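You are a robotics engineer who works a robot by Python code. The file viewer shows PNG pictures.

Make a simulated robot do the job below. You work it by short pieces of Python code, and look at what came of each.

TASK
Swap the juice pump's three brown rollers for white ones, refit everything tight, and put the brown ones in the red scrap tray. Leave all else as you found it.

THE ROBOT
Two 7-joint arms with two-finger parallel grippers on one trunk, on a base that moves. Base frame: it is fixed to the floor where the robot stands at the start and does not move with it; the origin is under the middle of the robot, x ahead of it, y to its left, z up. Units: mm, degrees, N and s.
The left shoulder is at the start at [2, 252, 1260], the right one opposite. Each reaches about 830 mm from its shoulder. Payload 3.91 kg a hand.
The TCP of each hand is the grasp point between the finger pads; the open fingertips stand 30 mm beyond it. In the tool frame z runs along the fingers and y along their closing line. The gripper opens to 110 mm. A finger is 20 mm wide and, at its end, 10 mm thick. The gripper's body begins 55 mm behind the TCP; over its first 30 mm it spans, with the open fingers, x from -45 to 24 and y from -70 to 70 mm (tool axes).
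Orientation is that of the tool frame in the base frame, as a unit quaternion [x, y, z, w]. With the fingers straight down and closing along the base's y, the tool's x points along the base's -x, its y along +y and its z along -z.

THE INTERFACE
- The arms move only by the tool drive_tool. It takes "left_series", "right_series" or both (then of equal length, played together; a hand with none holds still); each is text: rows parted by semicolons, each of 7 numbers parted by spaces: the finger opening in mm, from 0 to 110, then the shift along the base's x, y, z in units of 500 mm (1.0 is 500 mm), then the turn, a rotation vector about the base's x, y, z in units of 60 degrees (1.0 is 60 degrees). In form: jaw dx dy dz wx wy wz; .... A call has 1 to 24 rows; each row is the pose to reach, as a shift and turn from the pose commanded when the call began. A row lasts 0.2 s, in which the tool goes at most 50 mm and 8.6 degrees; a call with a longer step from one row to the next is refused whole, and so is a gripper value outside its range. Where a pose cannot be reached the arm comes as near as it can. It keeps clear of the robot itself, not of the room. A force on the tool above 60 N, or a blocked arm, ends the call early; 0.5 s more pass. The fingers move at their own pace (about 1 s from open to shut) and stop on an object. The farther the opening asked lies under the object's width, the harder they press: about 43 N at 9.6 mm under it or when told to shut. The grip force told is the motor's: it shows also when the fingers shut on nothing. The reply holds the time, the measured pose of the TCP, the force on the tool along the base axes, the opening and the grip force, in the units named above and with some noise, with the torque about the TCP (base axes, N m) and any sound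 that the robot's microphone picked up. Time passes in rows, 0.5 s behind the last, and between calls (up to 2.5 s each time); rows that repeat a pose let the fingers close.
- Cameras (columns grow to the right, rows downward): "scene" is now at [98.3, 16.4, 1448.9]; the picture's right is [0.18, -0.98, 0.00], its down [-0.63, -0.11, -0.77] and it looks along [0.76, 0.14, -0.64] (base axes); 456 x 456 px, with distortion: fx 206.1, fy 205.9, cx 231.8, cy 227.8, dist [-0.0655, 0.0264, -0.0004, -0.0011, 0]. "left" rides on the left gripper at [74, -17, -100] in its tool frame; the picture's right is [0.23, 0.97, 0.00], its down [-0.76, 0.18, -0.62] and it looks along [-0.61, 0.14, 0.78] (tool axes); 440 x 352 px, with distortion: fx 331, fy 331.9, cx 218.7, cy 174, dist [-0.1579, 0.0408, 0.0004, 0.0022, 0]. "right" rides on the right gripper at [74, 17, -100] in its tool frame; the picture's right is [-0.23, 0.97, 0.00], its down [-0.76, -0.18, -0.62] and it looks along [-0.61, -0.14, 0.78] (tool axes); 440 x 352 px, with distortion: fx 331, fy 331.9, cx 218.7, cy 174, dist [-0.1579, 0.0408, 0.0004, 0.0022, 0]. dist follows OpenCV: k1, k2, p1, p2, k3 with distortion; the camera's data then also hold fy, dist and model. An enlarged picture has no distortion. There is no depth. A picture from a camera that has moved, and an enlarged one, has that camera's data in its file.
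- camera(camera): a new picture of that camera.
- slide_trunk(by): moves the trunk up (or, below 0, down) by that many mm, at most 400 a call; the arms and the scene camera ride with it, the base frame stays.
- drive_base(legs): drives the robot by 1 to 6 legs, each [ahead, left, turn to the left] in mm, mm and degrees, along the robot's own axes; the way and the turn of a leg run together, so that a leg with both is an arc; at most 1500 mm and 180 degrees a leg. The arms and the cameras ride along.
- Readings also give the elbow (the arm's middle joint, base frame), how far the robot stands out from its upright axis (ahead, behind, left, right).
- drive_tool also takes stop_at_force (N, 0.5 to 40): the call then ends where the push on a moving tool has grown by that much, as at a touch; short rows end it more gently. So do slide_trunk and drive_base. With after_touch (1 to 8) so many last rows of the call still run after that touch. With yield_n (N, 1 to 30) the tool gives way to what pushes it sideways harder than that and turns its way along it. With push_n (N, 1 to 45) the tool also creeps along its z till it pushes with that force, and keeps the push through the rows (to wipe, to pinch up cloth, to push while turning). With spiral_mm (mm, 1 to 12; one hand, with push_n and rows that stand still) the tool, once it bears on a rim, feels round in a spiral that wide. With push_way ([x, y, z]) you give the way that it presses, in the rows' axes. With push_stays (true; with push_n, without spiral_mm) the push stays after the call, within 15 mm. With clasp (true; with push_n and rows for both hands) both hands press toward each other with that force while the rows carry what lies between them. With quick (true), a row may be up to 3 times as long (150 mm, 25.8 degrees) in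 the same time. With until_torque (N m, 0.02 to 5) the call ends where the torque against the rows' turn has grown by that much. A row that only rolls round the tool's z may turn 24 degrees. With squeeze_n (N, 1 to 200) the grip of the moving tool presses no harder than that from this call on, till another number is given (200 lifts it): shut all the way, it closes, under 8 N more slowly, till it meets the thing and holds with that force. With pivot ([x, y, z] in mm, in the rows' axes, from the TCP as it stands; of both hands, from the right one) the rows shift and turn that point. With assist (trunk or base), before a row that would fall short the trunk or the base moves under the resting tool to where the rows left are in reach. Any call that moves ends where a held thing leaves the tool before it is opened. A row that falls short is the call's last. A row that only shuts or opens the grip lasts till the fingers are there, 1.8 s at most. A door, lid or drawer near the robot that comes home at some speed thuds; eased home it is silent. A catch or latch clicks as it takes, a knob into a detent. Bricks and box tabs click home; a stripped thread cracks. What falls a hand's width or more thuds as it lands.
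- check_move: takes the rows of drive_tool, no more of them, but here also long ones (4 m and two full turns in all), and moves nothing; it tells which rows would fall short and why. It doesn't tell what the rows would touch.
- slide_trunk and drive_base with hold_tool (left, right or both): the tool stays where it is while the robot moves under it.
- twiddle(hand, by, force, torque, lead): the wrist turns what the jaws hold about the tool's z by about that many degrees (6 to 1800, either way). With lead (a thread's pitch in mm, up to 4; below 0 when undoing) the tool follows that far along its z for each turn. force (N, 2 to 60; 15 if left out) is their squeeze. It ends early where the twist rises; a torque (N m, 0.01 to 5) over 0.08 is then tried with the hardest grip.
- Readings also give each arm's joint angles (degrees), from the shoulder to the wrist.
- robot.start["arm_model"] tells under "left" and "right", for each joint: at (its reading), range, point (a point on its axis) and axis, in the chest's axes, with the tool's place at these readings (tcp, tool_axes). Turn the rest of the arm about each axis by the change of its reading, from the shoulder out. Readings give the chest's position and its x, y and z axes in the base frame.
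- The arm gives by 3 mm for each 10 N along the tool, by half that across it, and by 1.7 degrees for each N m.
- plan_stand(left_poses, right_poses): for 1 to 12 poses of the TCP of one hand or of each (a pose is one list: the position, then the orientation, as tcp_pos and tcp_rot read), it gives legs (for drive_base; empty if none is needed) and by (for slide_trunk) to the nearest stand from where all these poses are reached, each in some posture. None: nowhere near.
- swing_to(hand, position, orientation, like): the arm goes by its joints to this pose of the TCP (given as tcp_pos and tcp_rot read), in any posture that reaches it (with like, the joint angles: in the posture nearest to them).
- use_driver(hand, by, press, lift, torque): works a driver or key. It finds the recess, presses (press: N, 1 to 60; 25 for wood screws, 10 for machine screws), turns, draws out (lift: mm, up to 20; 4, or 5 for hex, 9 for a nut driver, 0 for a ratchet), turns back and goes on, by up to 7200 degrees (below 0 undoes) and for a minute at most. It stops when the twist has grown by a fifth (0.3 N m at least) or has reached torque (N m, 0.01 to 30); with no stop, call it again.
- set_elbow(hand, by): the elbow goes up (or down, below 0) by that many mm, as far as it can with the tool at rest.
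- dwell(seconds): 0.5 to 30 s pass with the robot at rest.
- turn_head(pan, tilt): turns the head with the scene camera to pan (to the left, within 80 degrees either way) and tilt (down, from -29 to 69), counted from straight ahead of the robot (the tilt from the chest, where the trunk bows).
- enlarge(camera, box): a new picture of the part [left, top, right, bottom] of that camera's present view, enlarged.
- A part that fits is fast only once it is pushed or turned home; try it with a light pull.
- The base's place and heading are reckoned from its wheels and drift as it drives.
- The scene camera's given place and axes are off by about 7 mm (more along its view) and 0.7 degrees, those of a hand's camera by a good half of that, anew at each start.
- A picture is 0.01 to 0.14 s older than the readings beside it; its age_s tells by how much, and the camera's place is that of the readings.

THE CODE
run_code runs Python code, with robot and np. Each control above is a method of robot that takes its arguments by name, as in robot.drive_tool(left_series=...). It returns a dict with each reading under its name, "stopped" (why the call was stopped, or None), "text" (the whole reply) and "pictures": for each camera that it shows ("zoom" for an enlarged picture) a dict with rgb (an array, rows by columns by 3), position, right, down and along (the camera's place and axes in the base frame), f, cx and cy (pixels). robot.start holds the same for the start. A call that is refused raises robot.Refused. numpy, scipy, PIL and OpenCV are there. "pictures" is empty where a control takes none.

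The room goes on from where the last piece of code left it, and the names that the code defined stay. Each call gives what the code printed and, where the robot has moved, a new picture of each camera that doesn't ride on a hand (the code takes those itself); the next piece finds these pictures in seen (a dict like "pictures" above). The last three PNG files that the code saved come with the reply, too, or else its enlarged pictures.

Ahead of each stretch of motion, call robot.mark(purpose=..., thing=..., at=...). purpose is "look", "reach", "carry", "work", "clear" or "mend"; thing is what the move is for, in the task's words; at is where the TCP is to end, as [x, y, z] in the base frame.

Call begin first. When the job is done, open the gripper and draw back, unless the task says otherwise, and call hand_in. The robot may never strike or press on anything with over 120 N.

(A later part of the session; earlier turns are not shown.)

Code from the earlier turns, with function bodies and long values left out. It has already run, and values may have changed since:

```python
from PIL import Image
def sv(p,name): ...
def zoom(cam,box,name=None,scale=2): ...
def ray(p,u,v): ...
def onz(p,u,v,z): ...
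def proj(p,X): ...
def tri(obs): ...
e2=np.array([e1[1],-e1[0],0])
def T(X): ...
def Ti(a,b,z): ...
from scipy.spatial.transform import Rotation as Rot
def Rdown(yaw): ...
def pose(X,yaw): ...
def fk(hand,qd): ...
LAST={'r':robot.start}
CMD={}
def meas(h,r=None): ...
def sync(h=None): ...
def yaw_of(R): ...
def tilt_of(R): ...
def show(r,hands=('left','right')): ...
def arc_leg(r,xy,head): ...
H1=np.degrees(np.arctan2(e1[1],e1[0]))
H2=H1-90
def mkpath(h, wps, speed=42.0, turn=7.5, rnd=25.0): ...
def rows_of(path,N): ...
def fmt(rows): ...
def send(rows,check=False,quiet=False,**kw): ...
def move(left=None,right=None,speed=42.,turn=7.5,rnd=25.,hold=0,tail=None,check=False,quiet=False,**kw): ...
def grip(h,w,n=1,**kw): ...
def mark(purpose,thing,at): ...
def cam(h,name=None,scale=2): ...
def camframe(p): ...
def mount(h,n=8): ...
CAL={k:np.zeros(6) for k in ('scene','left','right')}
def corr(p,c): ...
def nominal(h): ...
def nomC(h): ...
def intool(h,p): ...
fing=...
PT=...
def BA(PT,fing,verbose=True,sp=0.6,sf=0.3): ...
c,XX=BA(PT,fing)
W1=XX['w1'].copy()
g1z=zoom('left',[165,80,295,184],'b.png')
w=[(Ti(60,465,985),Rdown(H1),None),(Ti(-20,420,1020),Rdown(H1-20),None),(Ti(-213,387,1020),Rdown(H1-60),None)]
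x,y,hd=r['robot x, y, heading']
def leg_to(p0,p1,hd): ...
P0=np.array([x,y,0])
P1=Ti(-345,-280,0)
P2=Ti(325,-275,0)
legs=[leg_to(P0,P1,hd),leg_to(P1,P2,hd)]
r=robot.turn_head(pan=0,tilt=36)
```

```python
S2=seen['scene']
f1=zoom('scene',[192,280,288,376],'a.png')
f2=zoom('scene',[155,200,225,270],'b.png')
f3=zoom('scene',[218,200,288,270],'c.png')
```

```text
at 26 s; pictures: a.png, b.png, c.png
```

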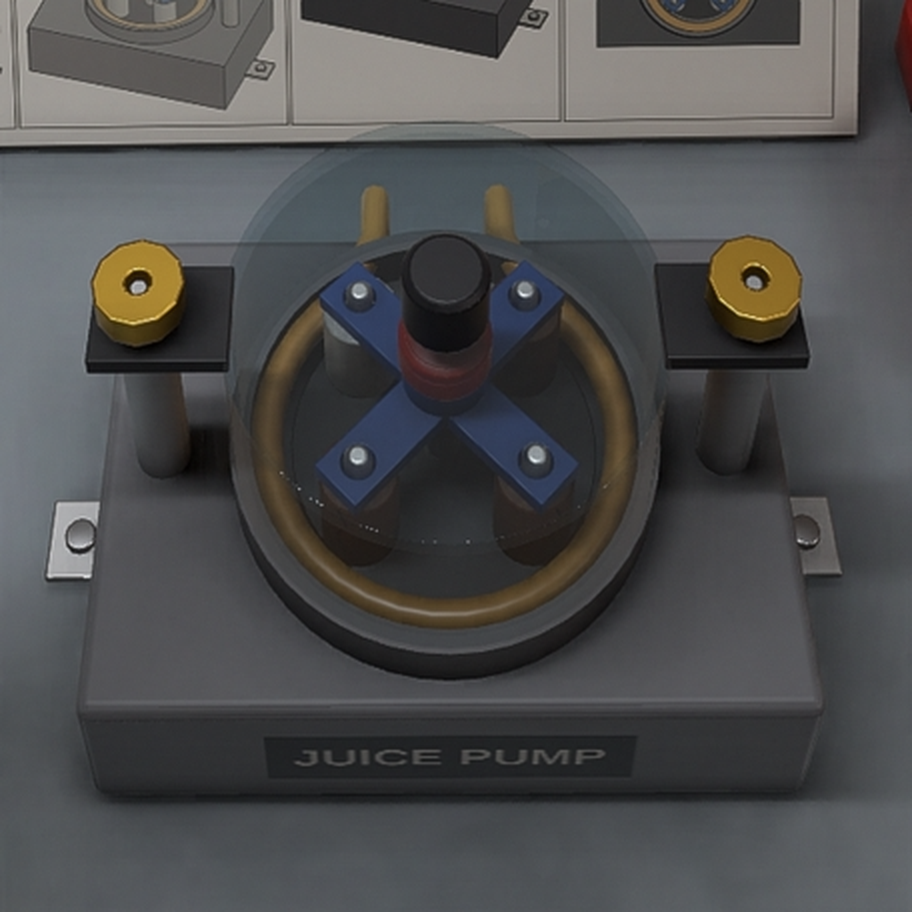

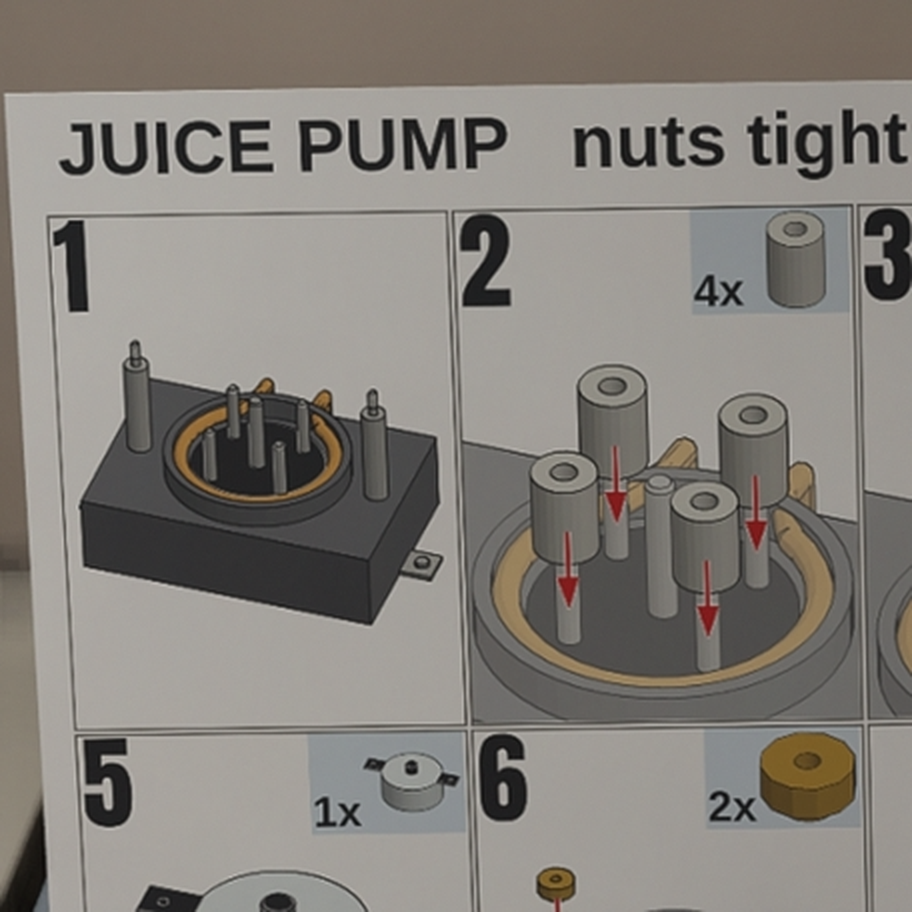

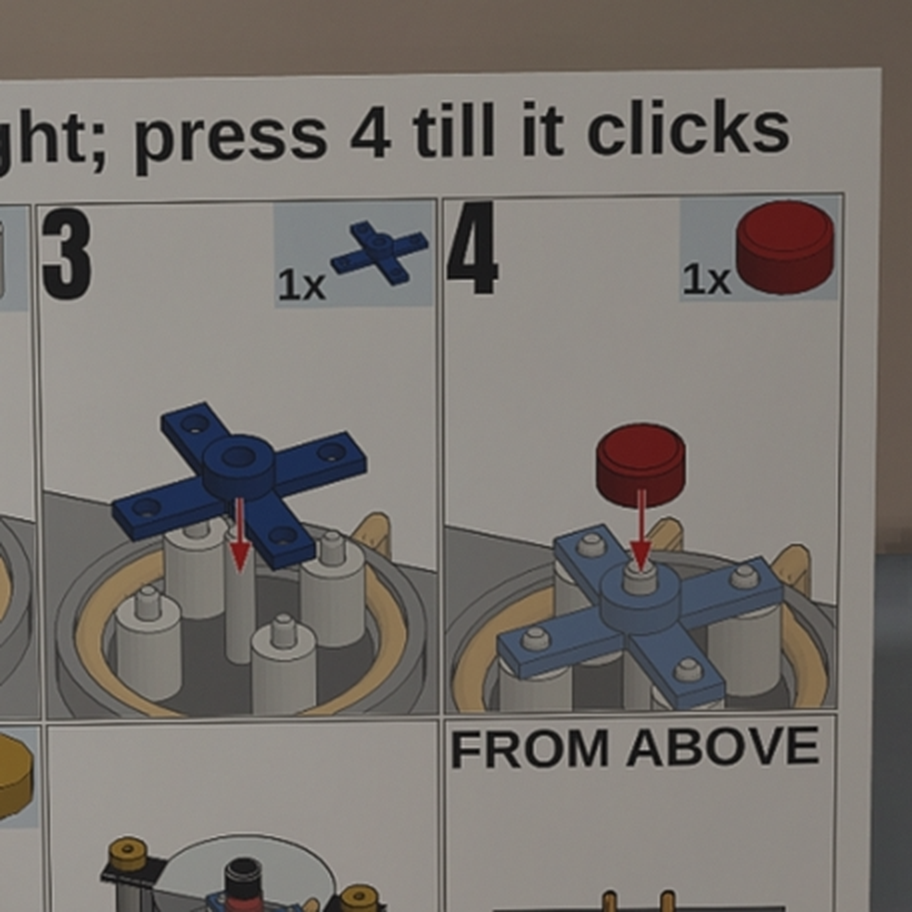

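```python
f4=zoom('scene',[157,245,227,315],'a.png')
f5=zoom('scene',[218,240,288,310],'b.png')
r0=cam('right'); l0=cam('left')
Image.fromarray(np.vstack([l0['rgb'],r0['rgb']])).resize((880,1408),Image.LANCZOS).save('c.png')
```

```text
at 26 s; pictures: a.png, b.png, c.png
```

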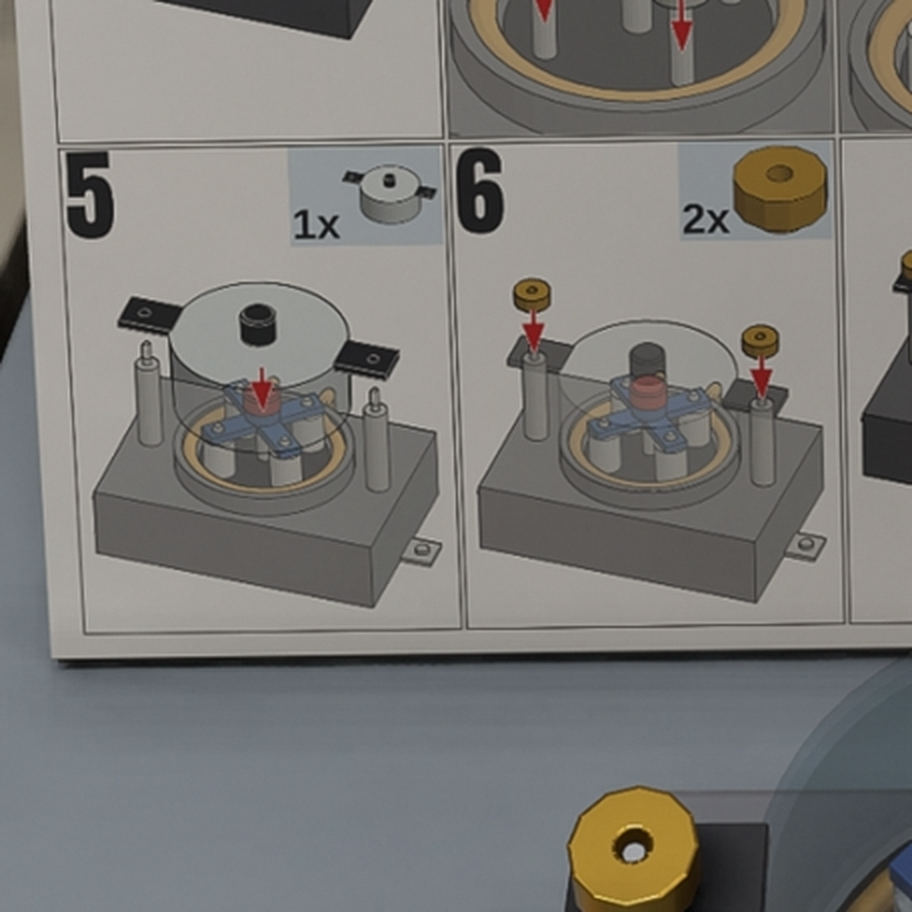

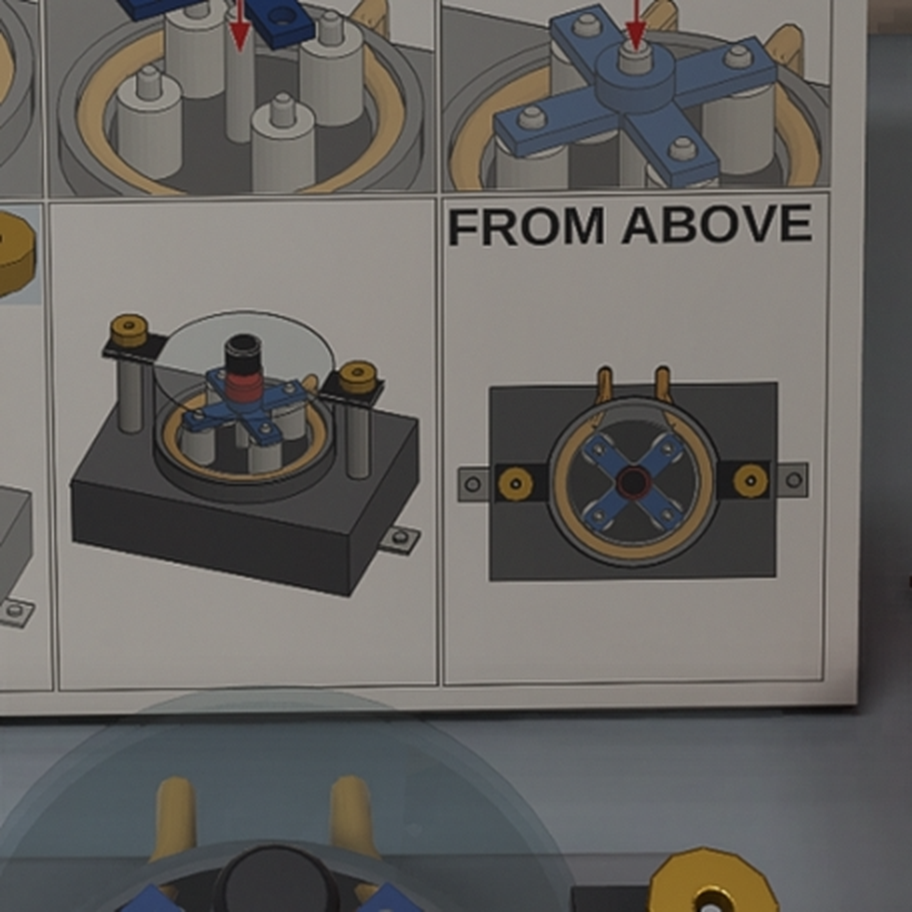

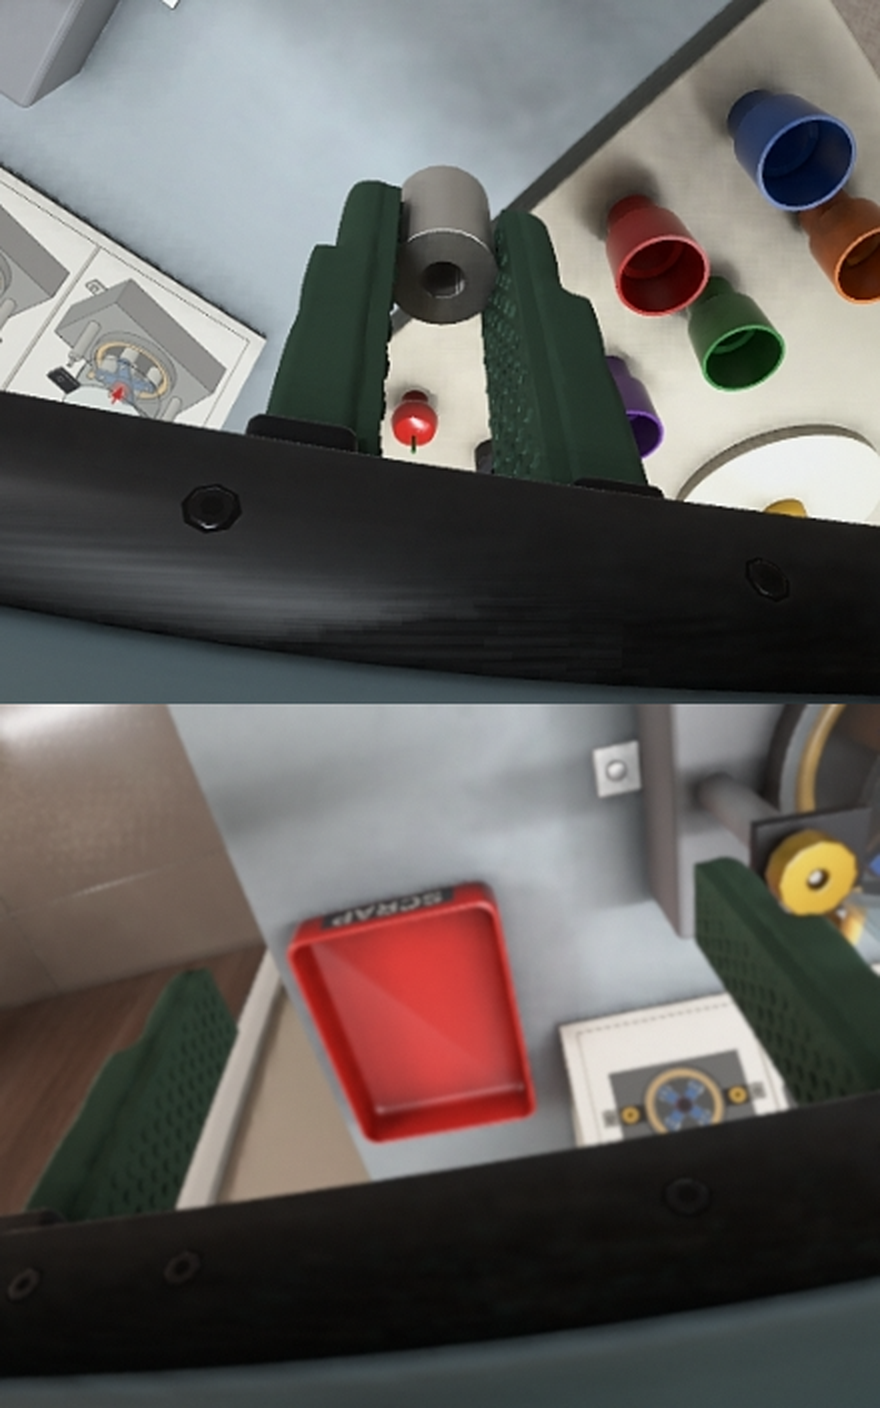

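```python
rf1=zoom('right',[65,115,145,179],'a.png'); rf2=zoom('right',[330,50,440,138],'b.png'); rf3=zoom('right',[255,0,355,80],'c.png')
for s,p in ((-1,rf1),(1,rf2)):
    print(proj(intool('right',p),[[10,s*55.9,30],[-10,s*55.9,30]])*2)
```

```text
[[377.75 207.29]
 [566.45 555.15]]
[[105.6  282.27]
 [103.32 570.52]]
at 26 s; pictures: a.png, b.png, c.png
```

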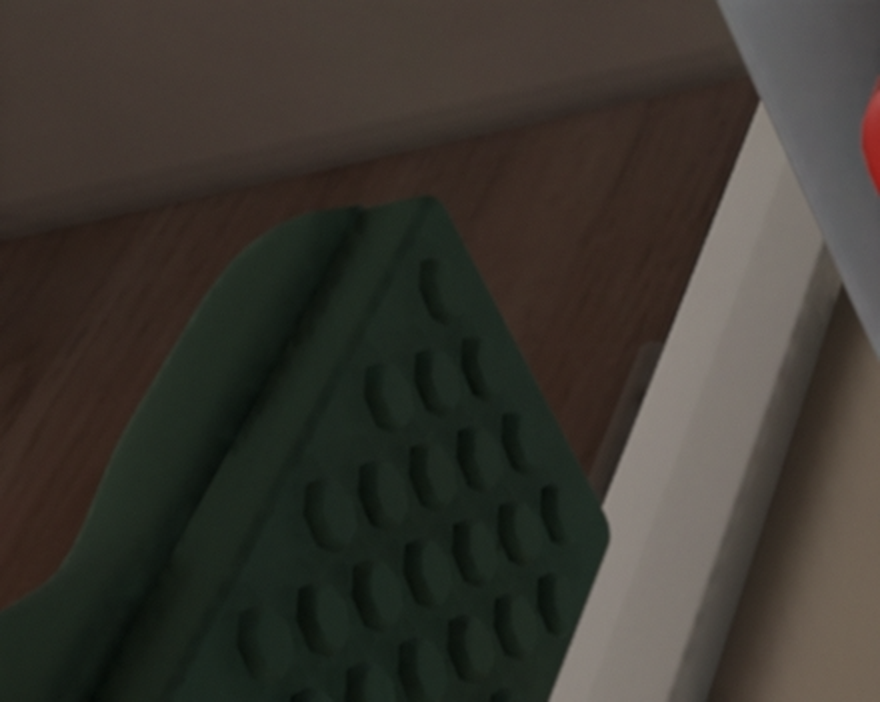

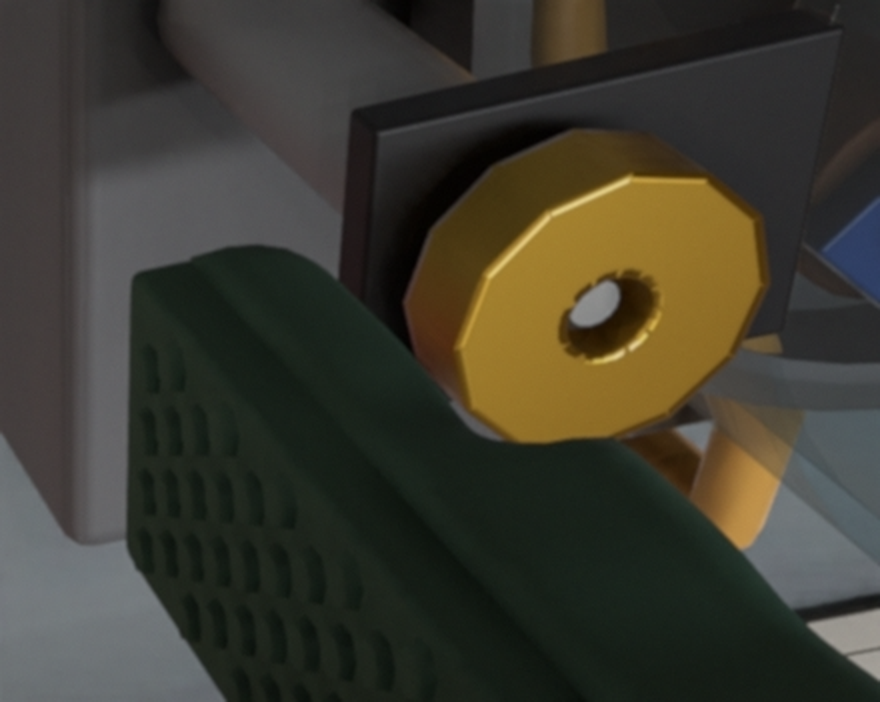

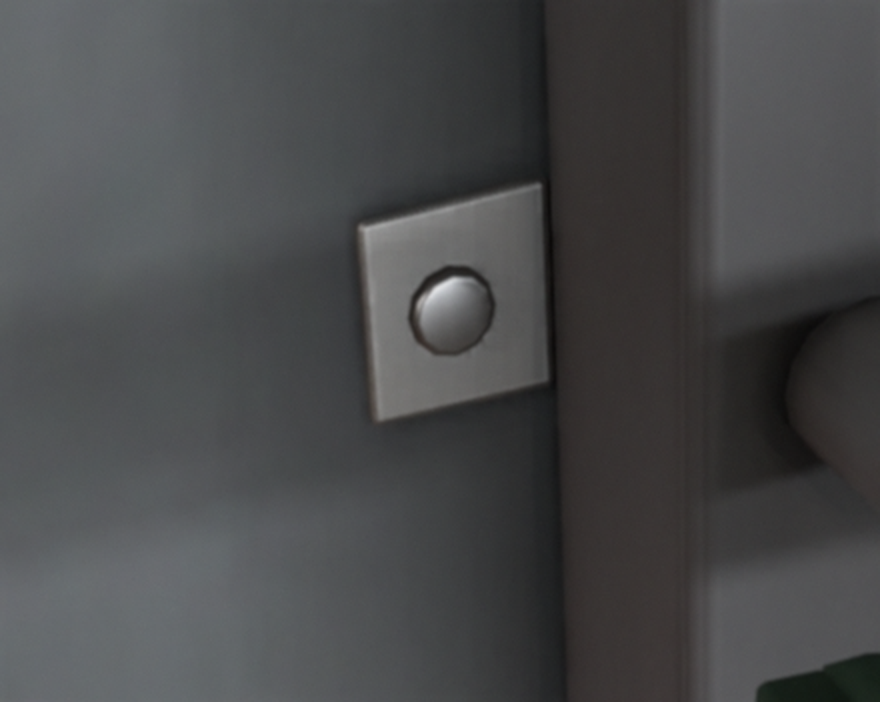

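```python
sn1=zoom('scene',[250,300,294,344],'a.png'); sn2=zoom('scene',[188,300,232,344],'b.png'); rf4=zoom('right',[230,120,350,216],'c.png')
```

```text
at 26 s; pictures: a.png, b.png, c.png
```

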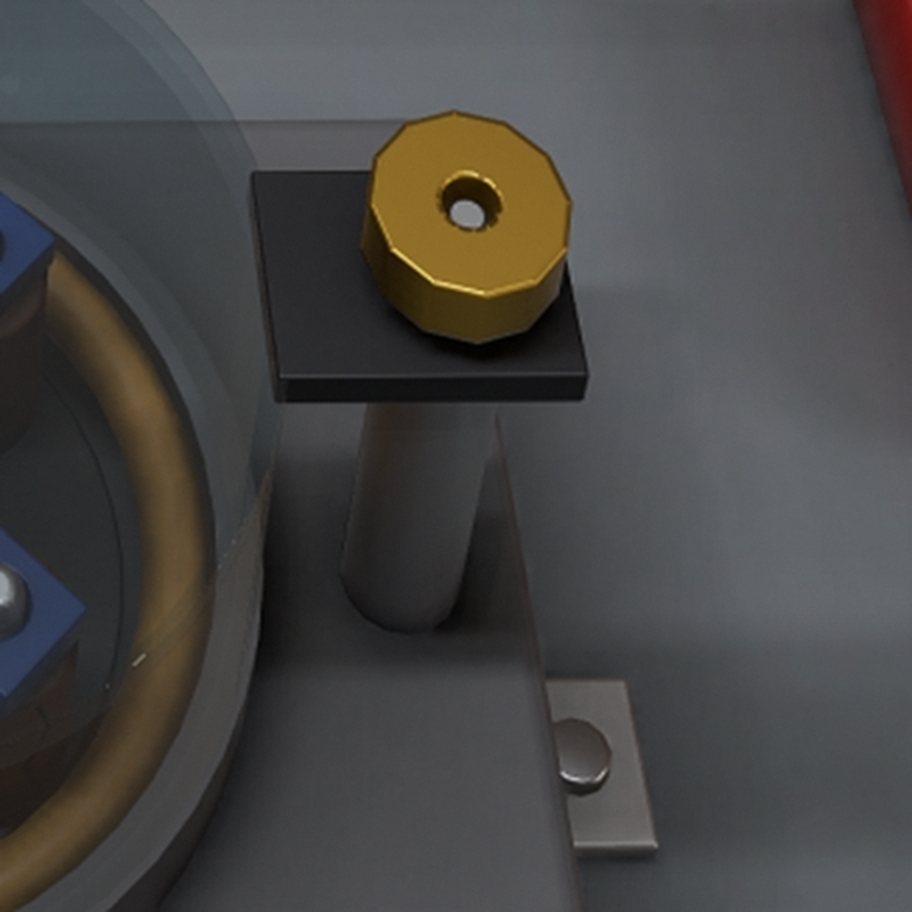

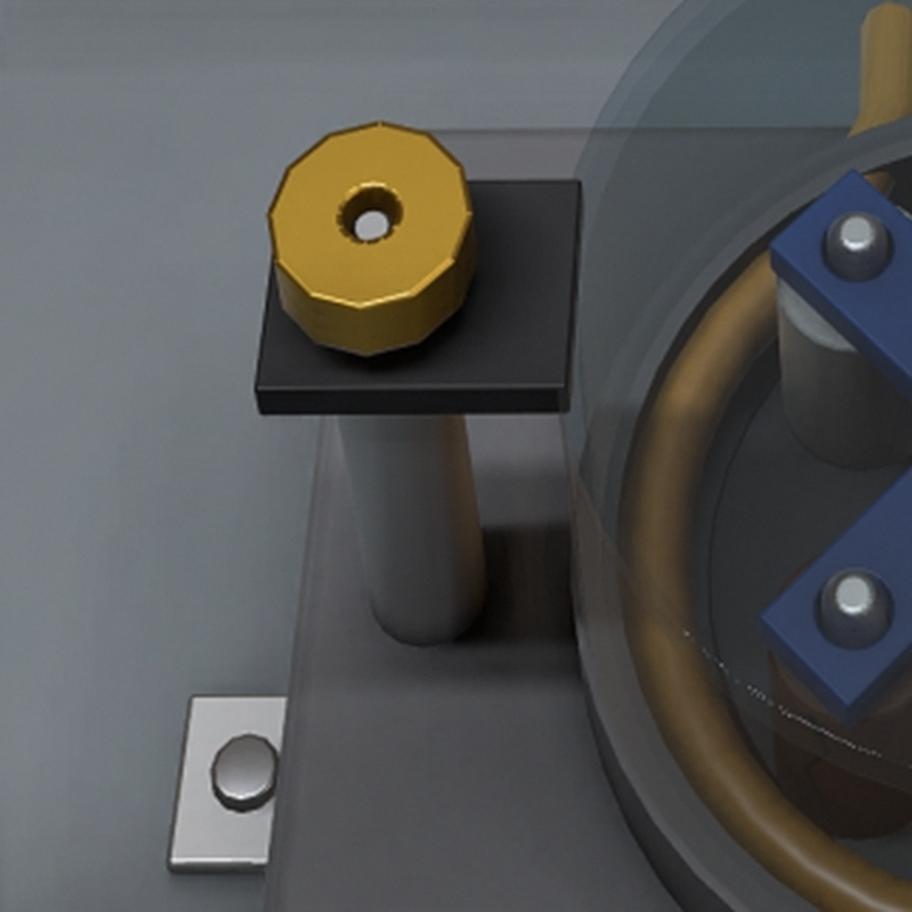

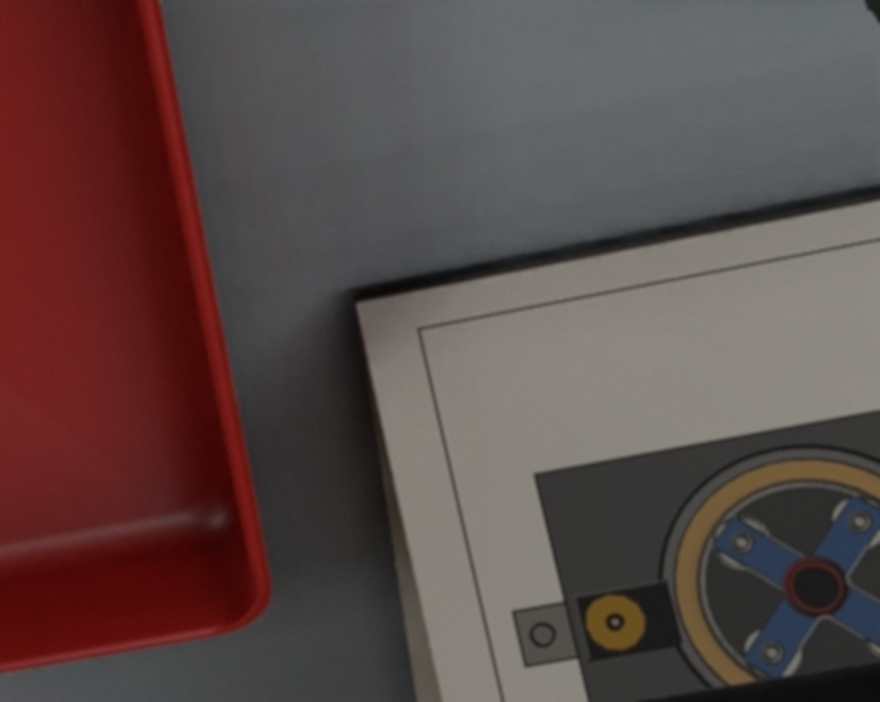

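```python
fing['right']=[(rf1,436/2,195/2,10,-1,110.1),(rf1,612/2,537/2,-10,-1,110.1),(rf2,133/2,274/2,10,1,110.1),(rf2,127/2,555/2,-10,1,110.1)]
fing['left']+=[(g1z,244/2,94/2,10,-1,19.9),(g1z,580/2,171/2,10,1,19.9)]
def h_(p,c,u,v): return (c,p,u/2,v/2)
PT.update({'nutR':[h_(rf2,'right',611,317),h_(sn1,'scene',470,201)],
'earRo':[h_(rf2,'right',378,131),h_(sn1,'scene',587,374)],'earRi':[h_(rf2,'right',841,27),h_(sn1,'scene',279,377)],
'tab1':[h_(rf3,'right',363,227),h_(sn1,'scene',657,845)],'tab2':[h_(rf3,'right',378,419),h_(sn1,'scene',625,681)],
'bR':[h_(rf4,'right',419,329),h_(f5,'scene',822,681)],'bN':[h_(rf4,'right',615,622),h_(f5,'scene',751,481)]})
lz=zoom('left',[20,125,150,229],'a.png')
c,XX=BA(PT,fing)
```

```text
scene [-1.47 -0.07  5.69 -0.12 -0.3   0.06]
left [-1.49  1.99  6.49 -0.03  0.06  0.14]
right [-1.75  0.83 -1.09 -0.02 -0.1   0.04]
g [ 0.87 -0.   -0.19] cost 8.548699050334342 n 132 max 1.8033495507834572 8
w1 [701.41  11.77 828.84] [ 83.38 490.75 828.84]
st [783.62  37.66 801.95] [164.81 518.98 801.95]
bf [666.25 189.36 802.08] [161.02 327.22 802.08]
nutR [629.38 342.82 941.49] [222.92 182.04 941.49]
earRo [610.05 345.44 926.35] [208.96 168.41 926.35]
earRi [640.09 367.84 925.39] [246.43 168.33 925.39]
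tab1 [590.17 327.11 800.44] [182.07 171.27 800.44]
tab2 [603.83 309.17 800.45] [182.34 193.81 800.45]
bR [665.16 182.96 806.19] [156.33 331.7  806.19]
bN [697.41 173.59 854.03] [176.64 358.45 854.03]
at 26 s; pictures: a.png
```

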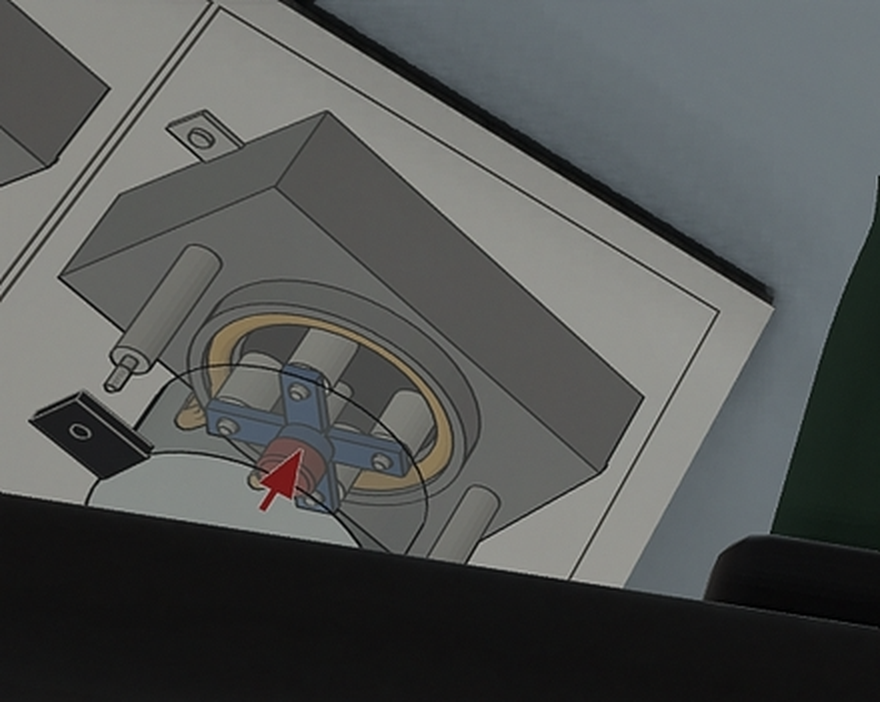

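```python
PT.update({'bL':[h_(lz,'left',719,312),h_(f4,'scene',84,633)],'bL2':[h_(lz,'left',328,111),h_(f4,'scene',374,607)],'bL3':[h_(lz,'left',80,431),h_(f4,'scene',373,358)]})
c,XX=BA(PT,fing); CAL.update(c)
def cs(p,k='scene'): return corr(p,CAL[k])
def Z(p,u,v,z,k='scene'): return onz(cs(p,k),u/2,v/2,z)
zn=XX['nutR'][2]
nR=XX['nutR'];nL=Z(sn2,370,213,zn);print('nutL',T(nL),np.linalg.norm(nL-nR),'centre',T((nL+nR)/2))
print('nut across corners',np.linalg.norm(Z(sn2,268,215,zn)-Z(sn2,473,213,zn)))
for nm,p,cn,uv in (('L',sn2,nL,[(268,215),(473,213),(379,122),(361,305)]),('R',sn1,nR,[(455,111),(486,293),(572,208),(369,195)])):
    print(nm,[round(float(np.degrees(np.arctan2(*(Z(p,u,v,zn)-cn)[[1,0]]))-H2),1) for u,v in uv])
PC=(nL+nR)/2
def zat(p,u,v,xy,k='scene'):
    o,d=ray(cs(p,k),u/2,v/2); t=(np.array(xy[:2])-o[:2])@d[:2]/(d[:2]@d[:2]); return o+t*d
print('knob top',T(zat(f1,445,274,PC)),'stud top',T(zat(sn1,467,215,nR)))
print('nut bottom',T(zat(sn2,365,355,Z(sn2,361,305,zn))),'ear bottom',T(zat(sn1,583,399,XX['earRo'])))
print('post foot front',T(zat(sn1,406,632,nR-e2*8.5)))
for z in (895,900,905,910):
    P=[Z(f1,u,v,z) for u,v in [(358,456),(537,454),(525,289),(359,291)]];print(z,[T(x)[:2] for x in P],T(np.mean(P,0)))
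print('knob dia',np.linalg.norm(Z(f1,401,274,947)-Z(f1,490,274,947)))
for z in (850,855,860,865,870): print(z,T(Z(f1,80,710,z)),T(Z(f1,822,706,z)),'ring',T(Z(f1,452,656,z)),T(Z(f1,450,608,z)))
print('foot',T(Z(f1,100,795,798.5)),T(Z(f1,803,790,798.5)))
for k,uv in {'wLeft':(175,382),'wNear':(346,368),'corner':(386,431),'cornerL':(97,431)}.items(): print(k,T(onz(cs(S2),*uv,828 if k[0]=='w' else 798)))
print('tray',[T(onz(cs(r0,'right'),u/2,(v-704)/2,821)) for u,v in [(289,940),(497,900),(537,1112),(368,1143)]])
```

```text
scene [-1.95 -1.22  5.67 -0.2  -0.25  0.29]
left [-1.52  2.04  6.59  0.01  0.07  0.16]
right [-1.79  0.99 -0.96  0.06 -0.08  0.04]
g [ 0.86  0.07 -0.19] cost 9.395958267720237 n 150 max 1.8307953799285994 8
w1 [701.39  11.78 828.71] [ 83.37 490.74 828.71]
st [783.14  37.32 802.6 ] [164.23 518.97 802.6 ]
bf [666.23 189.43 801.88] [161.05 327.15 801.88]
nutR [630.16 342.73 940.39] [223.49 182.56 940.39]
earRo [610.81 345.37 925.01] [209.53 168.92 925.01]
earRi [640.93 367.9  924.26] [247.15 168.78 924.26]
tab1 [590.97 327.   797.71] [182.65 171.83 797.71]
tab2 [604.69 308.94 797.78] [182.89 194.5  797.78]
bR [665.83 182.5  804.46] [156.6  332.47 804.46]
bN [697.85 173.4  853.03] [176.88 358.87 853.03]
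bL [979.57 434.05 814.5 ] [558.45 317.57 814.5 ]
bL2 [922.68 384.29 817.56] [483.11 323.6  817.56]
bL3 [939.76 357.6  877.77] [480.91 355.21 877.77]
nutL [388.56 180.25 940.39] 165.0894473434236 centre [306.03 181.4  940.39]
nut across corners 24.974247143081524
L [91.5, -89.7, 1.3, 181.4]
R [-0.1, 180.3, -94.4, 86.9]
knob top [306.46 181.42 942.78] stud top [223.49 182.56 937.23]
nut bottom [388.69 168.17 929.63] ear bottom [209.34 168.84 919.58]
post foot front [223.4  174.03 852.28]
895 [array([329.82, 157.07]), array([281.27, 157.91]), array([281.89, 206.49]), array([330.41, 205.58])] [305.84 181.76 895.  ]
900 [array([329.71, 154.5 ]), array([281.64, 155.33]), array([282.25, 203.42]), array([330.29, 202.53])] [305.97 178.95 900.  ]
905 [array([329.6 , 151.92]), array([282.01, 152.75]), array([282.62, 200.36]), array([330.17, 199.47])] [306.1  176.13 905.  ]
910 [array([329.49, 149.35]), array([282.38, 150.17]), array([282.99, 197.29]), array([330.06, 196.42])] [306.23 173.31 910.  ]
knob dia 23.490366410797716
850 [403.63 111.7  850.  ] [206.12 114.05 850.  ] ring [304.28 125.69 850.  ] [304.56 138.   850.  ]
855 [402.86 109.75 855.  ] [207.15 112.08 855.  ] ring [304.41 123.62 855.  ] [304.69 135.82 855.  ]
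860 [402.08 107.81 860.  ] [208.18 110.12 860.  ] ring [304.54 121.55 860.  ] [304.81 133.63 860.  ]
865 [401.3  105.86 865.  ] [209.21 108.15 865.  ] ring [304.68 119.47 865.  ] [304.94 131.44 865.  ]
870 [400.53 103.91 870.  ] [210.24 106.18 870.  ] ring [304.81 117.4  870.  ] [305.07 129.26 870.  ]
foot [402.97 110.1  798.5 ] [204.8  112.77 798.5 ]
wLeft [457.31  61.09 828.  ]
wNear [ 42.7   90.79 828.  ]
corner [ -4.54 -14.22 798.  ]
cornerL [610.81 -19.41 798.  ]
tray [array([ 15.95, 225.6 , 821.  ]), array([124.37, 227.85, 821.  ]), array([124.72, 375.59, 821.  ]), array([ 13.24, 378.79, 821.  ])]
at 26 s; pictures: none, as the robot has not moved
```

```python
ZT=796.; sync()
YN=H2+13
mark('reach','right nut',[nR[0],nR[1],958])
r=move(right=[([nR[0],nR[1],1005],Rdown(YN),50),([nR[0],nR[1],985],None,42)],rnd=25)
a1=zoom('right',[155,55,305,175],'a.png'); a1f=cam('right','b.png')
```

```text
t 27.9 stopped: None
right [631.5 342.8 987. ] T [224.61 183.31 987.  ] yaw -40.6 tilt [-0.07  0.15] F [0.4, -0.2, 0.5] M [0.01, -0.02, -0.01] open 42.1 grip 0.0 q [92.6, 27.4, -76.5, 103.4, 78.0, -99.2, 61.2] elbowT [ -58.22   73.05 1134.8 ]
  > right joints allow a turn about the tool's z of: [110.0, -230.0]
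at 28 s; pictures: scene, a.png, b.png
```

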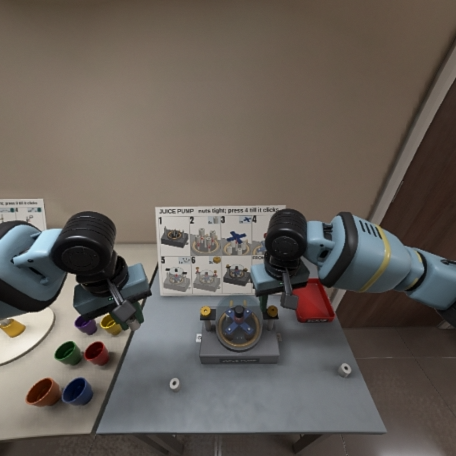

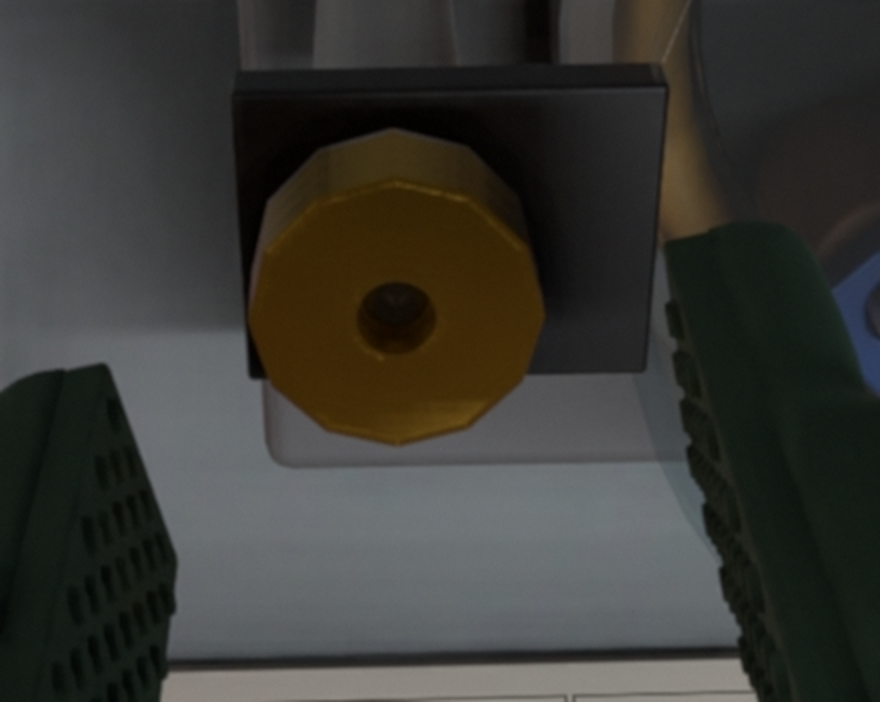

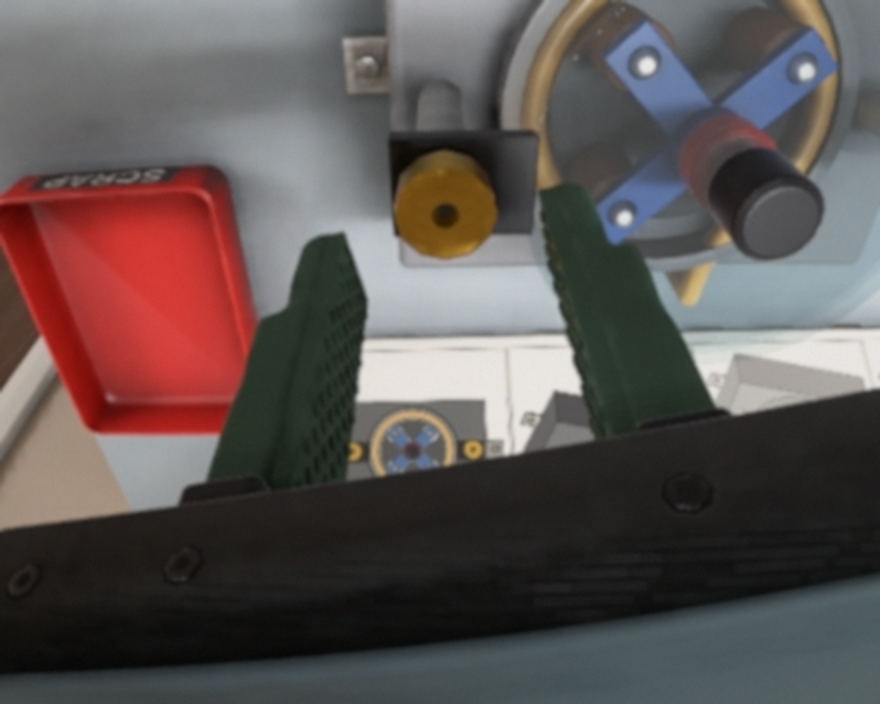

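```python
def tcp_cam(h,p=None):
    p=p or cam(h); o,C=camframe(p); s=-1 if h=='left' else 1
    R=Rot.from_matrix(C@nomC(h).T); return o-R.apply([74.,17*s,-100]),R
t,R=tcp_cam('right');print(t,T(t),yaw_of(R),tilt_of(R),CMD['right'][0],meas('right')[0])
a2=zoom('right',[280,0,430,135],'a.png')
PT['nutR'].append(h_(a1,'right',397,317));PT['earRo'].append(h_(a1,'right',234,95));PT['earRi'].append(h_(a1,'right',667,87))
fing['right']+=[(a1,106/2,362/2,10,-1,42.1),(a1,178/2,563/2,-10,-1,42.1),(a1,664/2,240/2,10,1,42.1)]
c,XX=BA(PT,fing)
```

```text
[630.42 341.72 985.61] [223.09 183.53 985.61] -40.58375848004933 [-0.18  0.04] [630.16 342.73 985.  ] [631.5 342.8 987. ]
scene [-0.18 -1.77  5.59 -0.23 -0.35  0.27]
left [-1.52  2.06  6.6   0.03  0.06  0.17]
right [-2.02  0.94 -0.94  0.02 -0.04  0.07]
g [ 0.86  0.09 -0.19] cost 10.723291824419494 n 168 max 1.8346994045331808 8
w1 [701.38  11.75 828.67] [ 83.33 490.75 828.67]
st [783.07  37.26 802.67] [164.13 518.98 802.67]
bf [666.23 189.45 801.82] [161.06 327.13 801.82]
nutR [629.09 342.73 941.93] [222.62 181.93 941.93]
earRo [609.73 345.36 926.88] [208.66 168.27 926.88]
earRi [639.95 367.72 925.66] [246.25 168.34 925.66]
tab1 [590.37 327.16 799.9 ] [182.26 171.35 799.9 ]
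tab2 [604.03 309.21 799.97] [182.52 193.9  799.97]
bR [665.12 183.23 806.22] [156.46 331.46 806.22]
bN [697.15 173.95 854.32] [176.65 358.01 854.32]
bL [980.65 433.22 812.7 ] [558.82 318.88 812.7 ]
bL2 [923.38 383.29 815.97] [483.08 324.82 815.97]
bL3 [940.42 356.61 876.62] [480.85 356.4  876.62]
at 28 s; pictures: a.png
```

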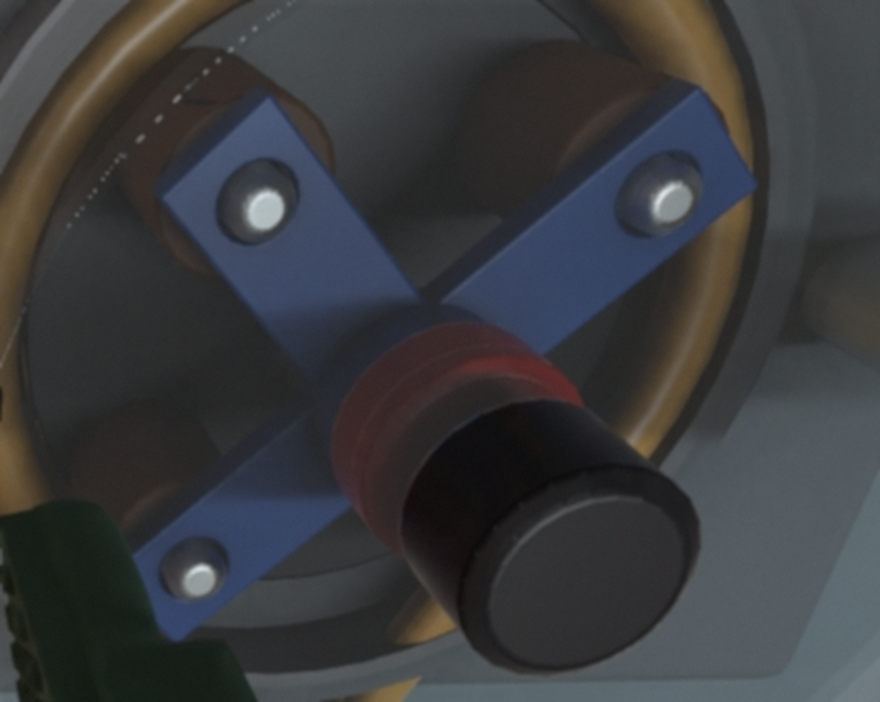

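```python
CAL.update(c); nR=XX['nutR'].copy()
v=Z(a1,395,181,nR[2],'right'); print('nut bottom z',zat(a1,393,128,v,'right'),'r',np.linalg.norm(v-nR))
NR0=np.array([nR[0],nR[1],959.5])
mark('reach','right nut',NR0)
r=move(right=[(NR0,None,34)],speed=18)
r=grip('right',12)
print(tcp_cam('right')[0])
mark('work','right nut',NR0)
r=move(right=[(None,Rdown(YN+5),None)],turn=3,hold=2)
b1=zoom('right',[155,80,305,200],'a.png')
```

```text
nut bottom z [621.61 352.19 930.76] r 12.056300852919293
t 28.9 stopped: None
right [629.2 343.4 960.5] T [223.12 181.46 960.5 ] yaw -40.2 tilt [-0.07  0.15] F [-0.2, -0.6, -1.0] M [-0.01, 0.0, 0.01] open 34.1 grip 0.1 q [90.2, 27.6, -77.8, 103.1, 75.4, -97.0, 60.2] elbowT [ -62.29   66.29 1116.5 ]
  > right joints allow a turn about the tool's z of: [120.0, -230.0]
t 29.5 stopped: None
right [629.4 343.7 960.5] T [223.46 181.34 960.5 ] yaw -40.2 tilt [-0.03  0.25] F [1.0, 0.9, 0.5] M [0.01, -0.13, -0.01] open 23.1 grip 43.0 q [90.2, 27.6, -77.8, 103.1, 75.4, -97.0, 60.2] elbowT [ -62.29   66.29 1116.5 ]
  > right joints allow a turn about the tool's z of: [120.0, -230.0]
[630.45 342.62 960.64]
t 30.6 stopped: None
right [629.4 343.7 960.5] T [223.46 181.34 960.5 ] yaw -35.3 tilt [-0.07  0.14] F [1.9, 1.6, -0.1] M [-0.03, 0.03, -0.04] open 23.1 grip 43.0 q [90.4, 27.7, -78.0, 103.1, 75.5, -96.8, 55.3] elbowT [ -61.33   63.65 1118.9 ]
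  > right joints allow a turn about the tool's z of: [120.0, -230.0]
at 31 s; pictures: scene, a.png
```

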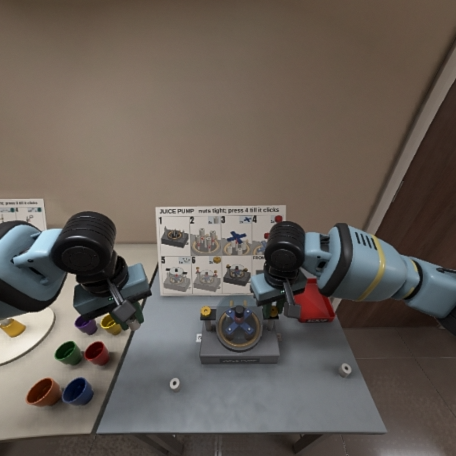

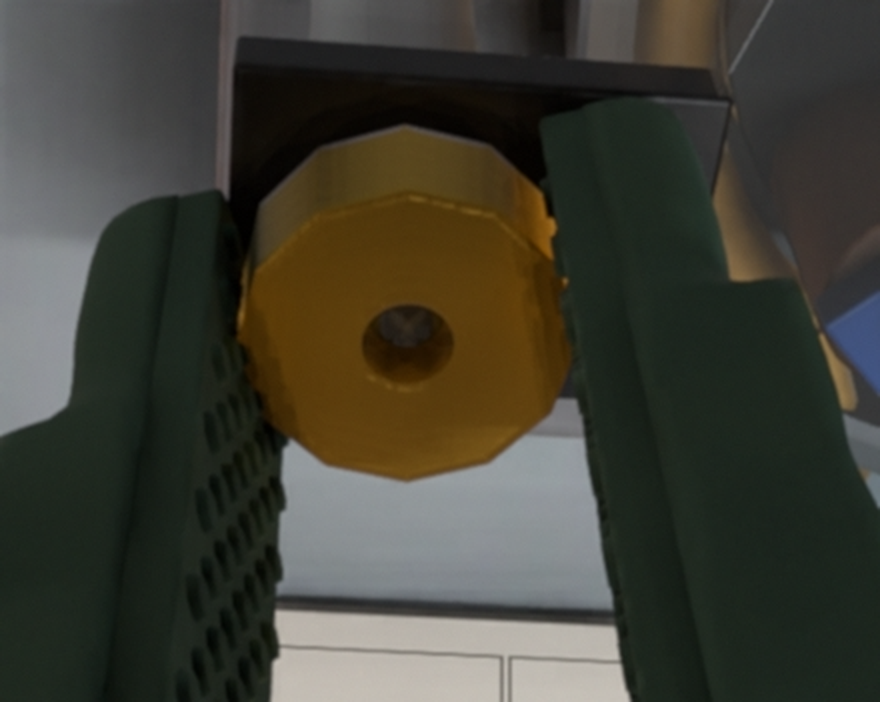

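```python
mark('work','right nut',NR0+[0,0,8])
r=robot.twiddle(hand='right',by=-1800,force=20,torque=0.5,lead=-1.25); LAST['r']=r; show(r,['right'])
print(tcp_cam('right')[0])
b2=zoom('right',[155,80,305,200],'a.png'); zoom('scene',[245,285,305,345],'b.png');
```

```text
t 91.7 stopped: None
right [628.5 342.6 963.4] T [222.08 181.68 963.4 ] yaw 174.5 tilt [ 0.21 -0.35] F [-0.7, -0.6, 0.3] M [0.0, -0.01, 0.01] open 37.3 grip 0.0 q [88.8, 27.3, -75.6, 103.7, 73.9, -98.9, -154.4] elbowT [ -62.62   65.05 1112.9 ]
  > fingers rolled: -930.0
  > strokes: 6
[629.19 342.97 962.28]
at 92 s; pictures: scene, a.png, b.png
```

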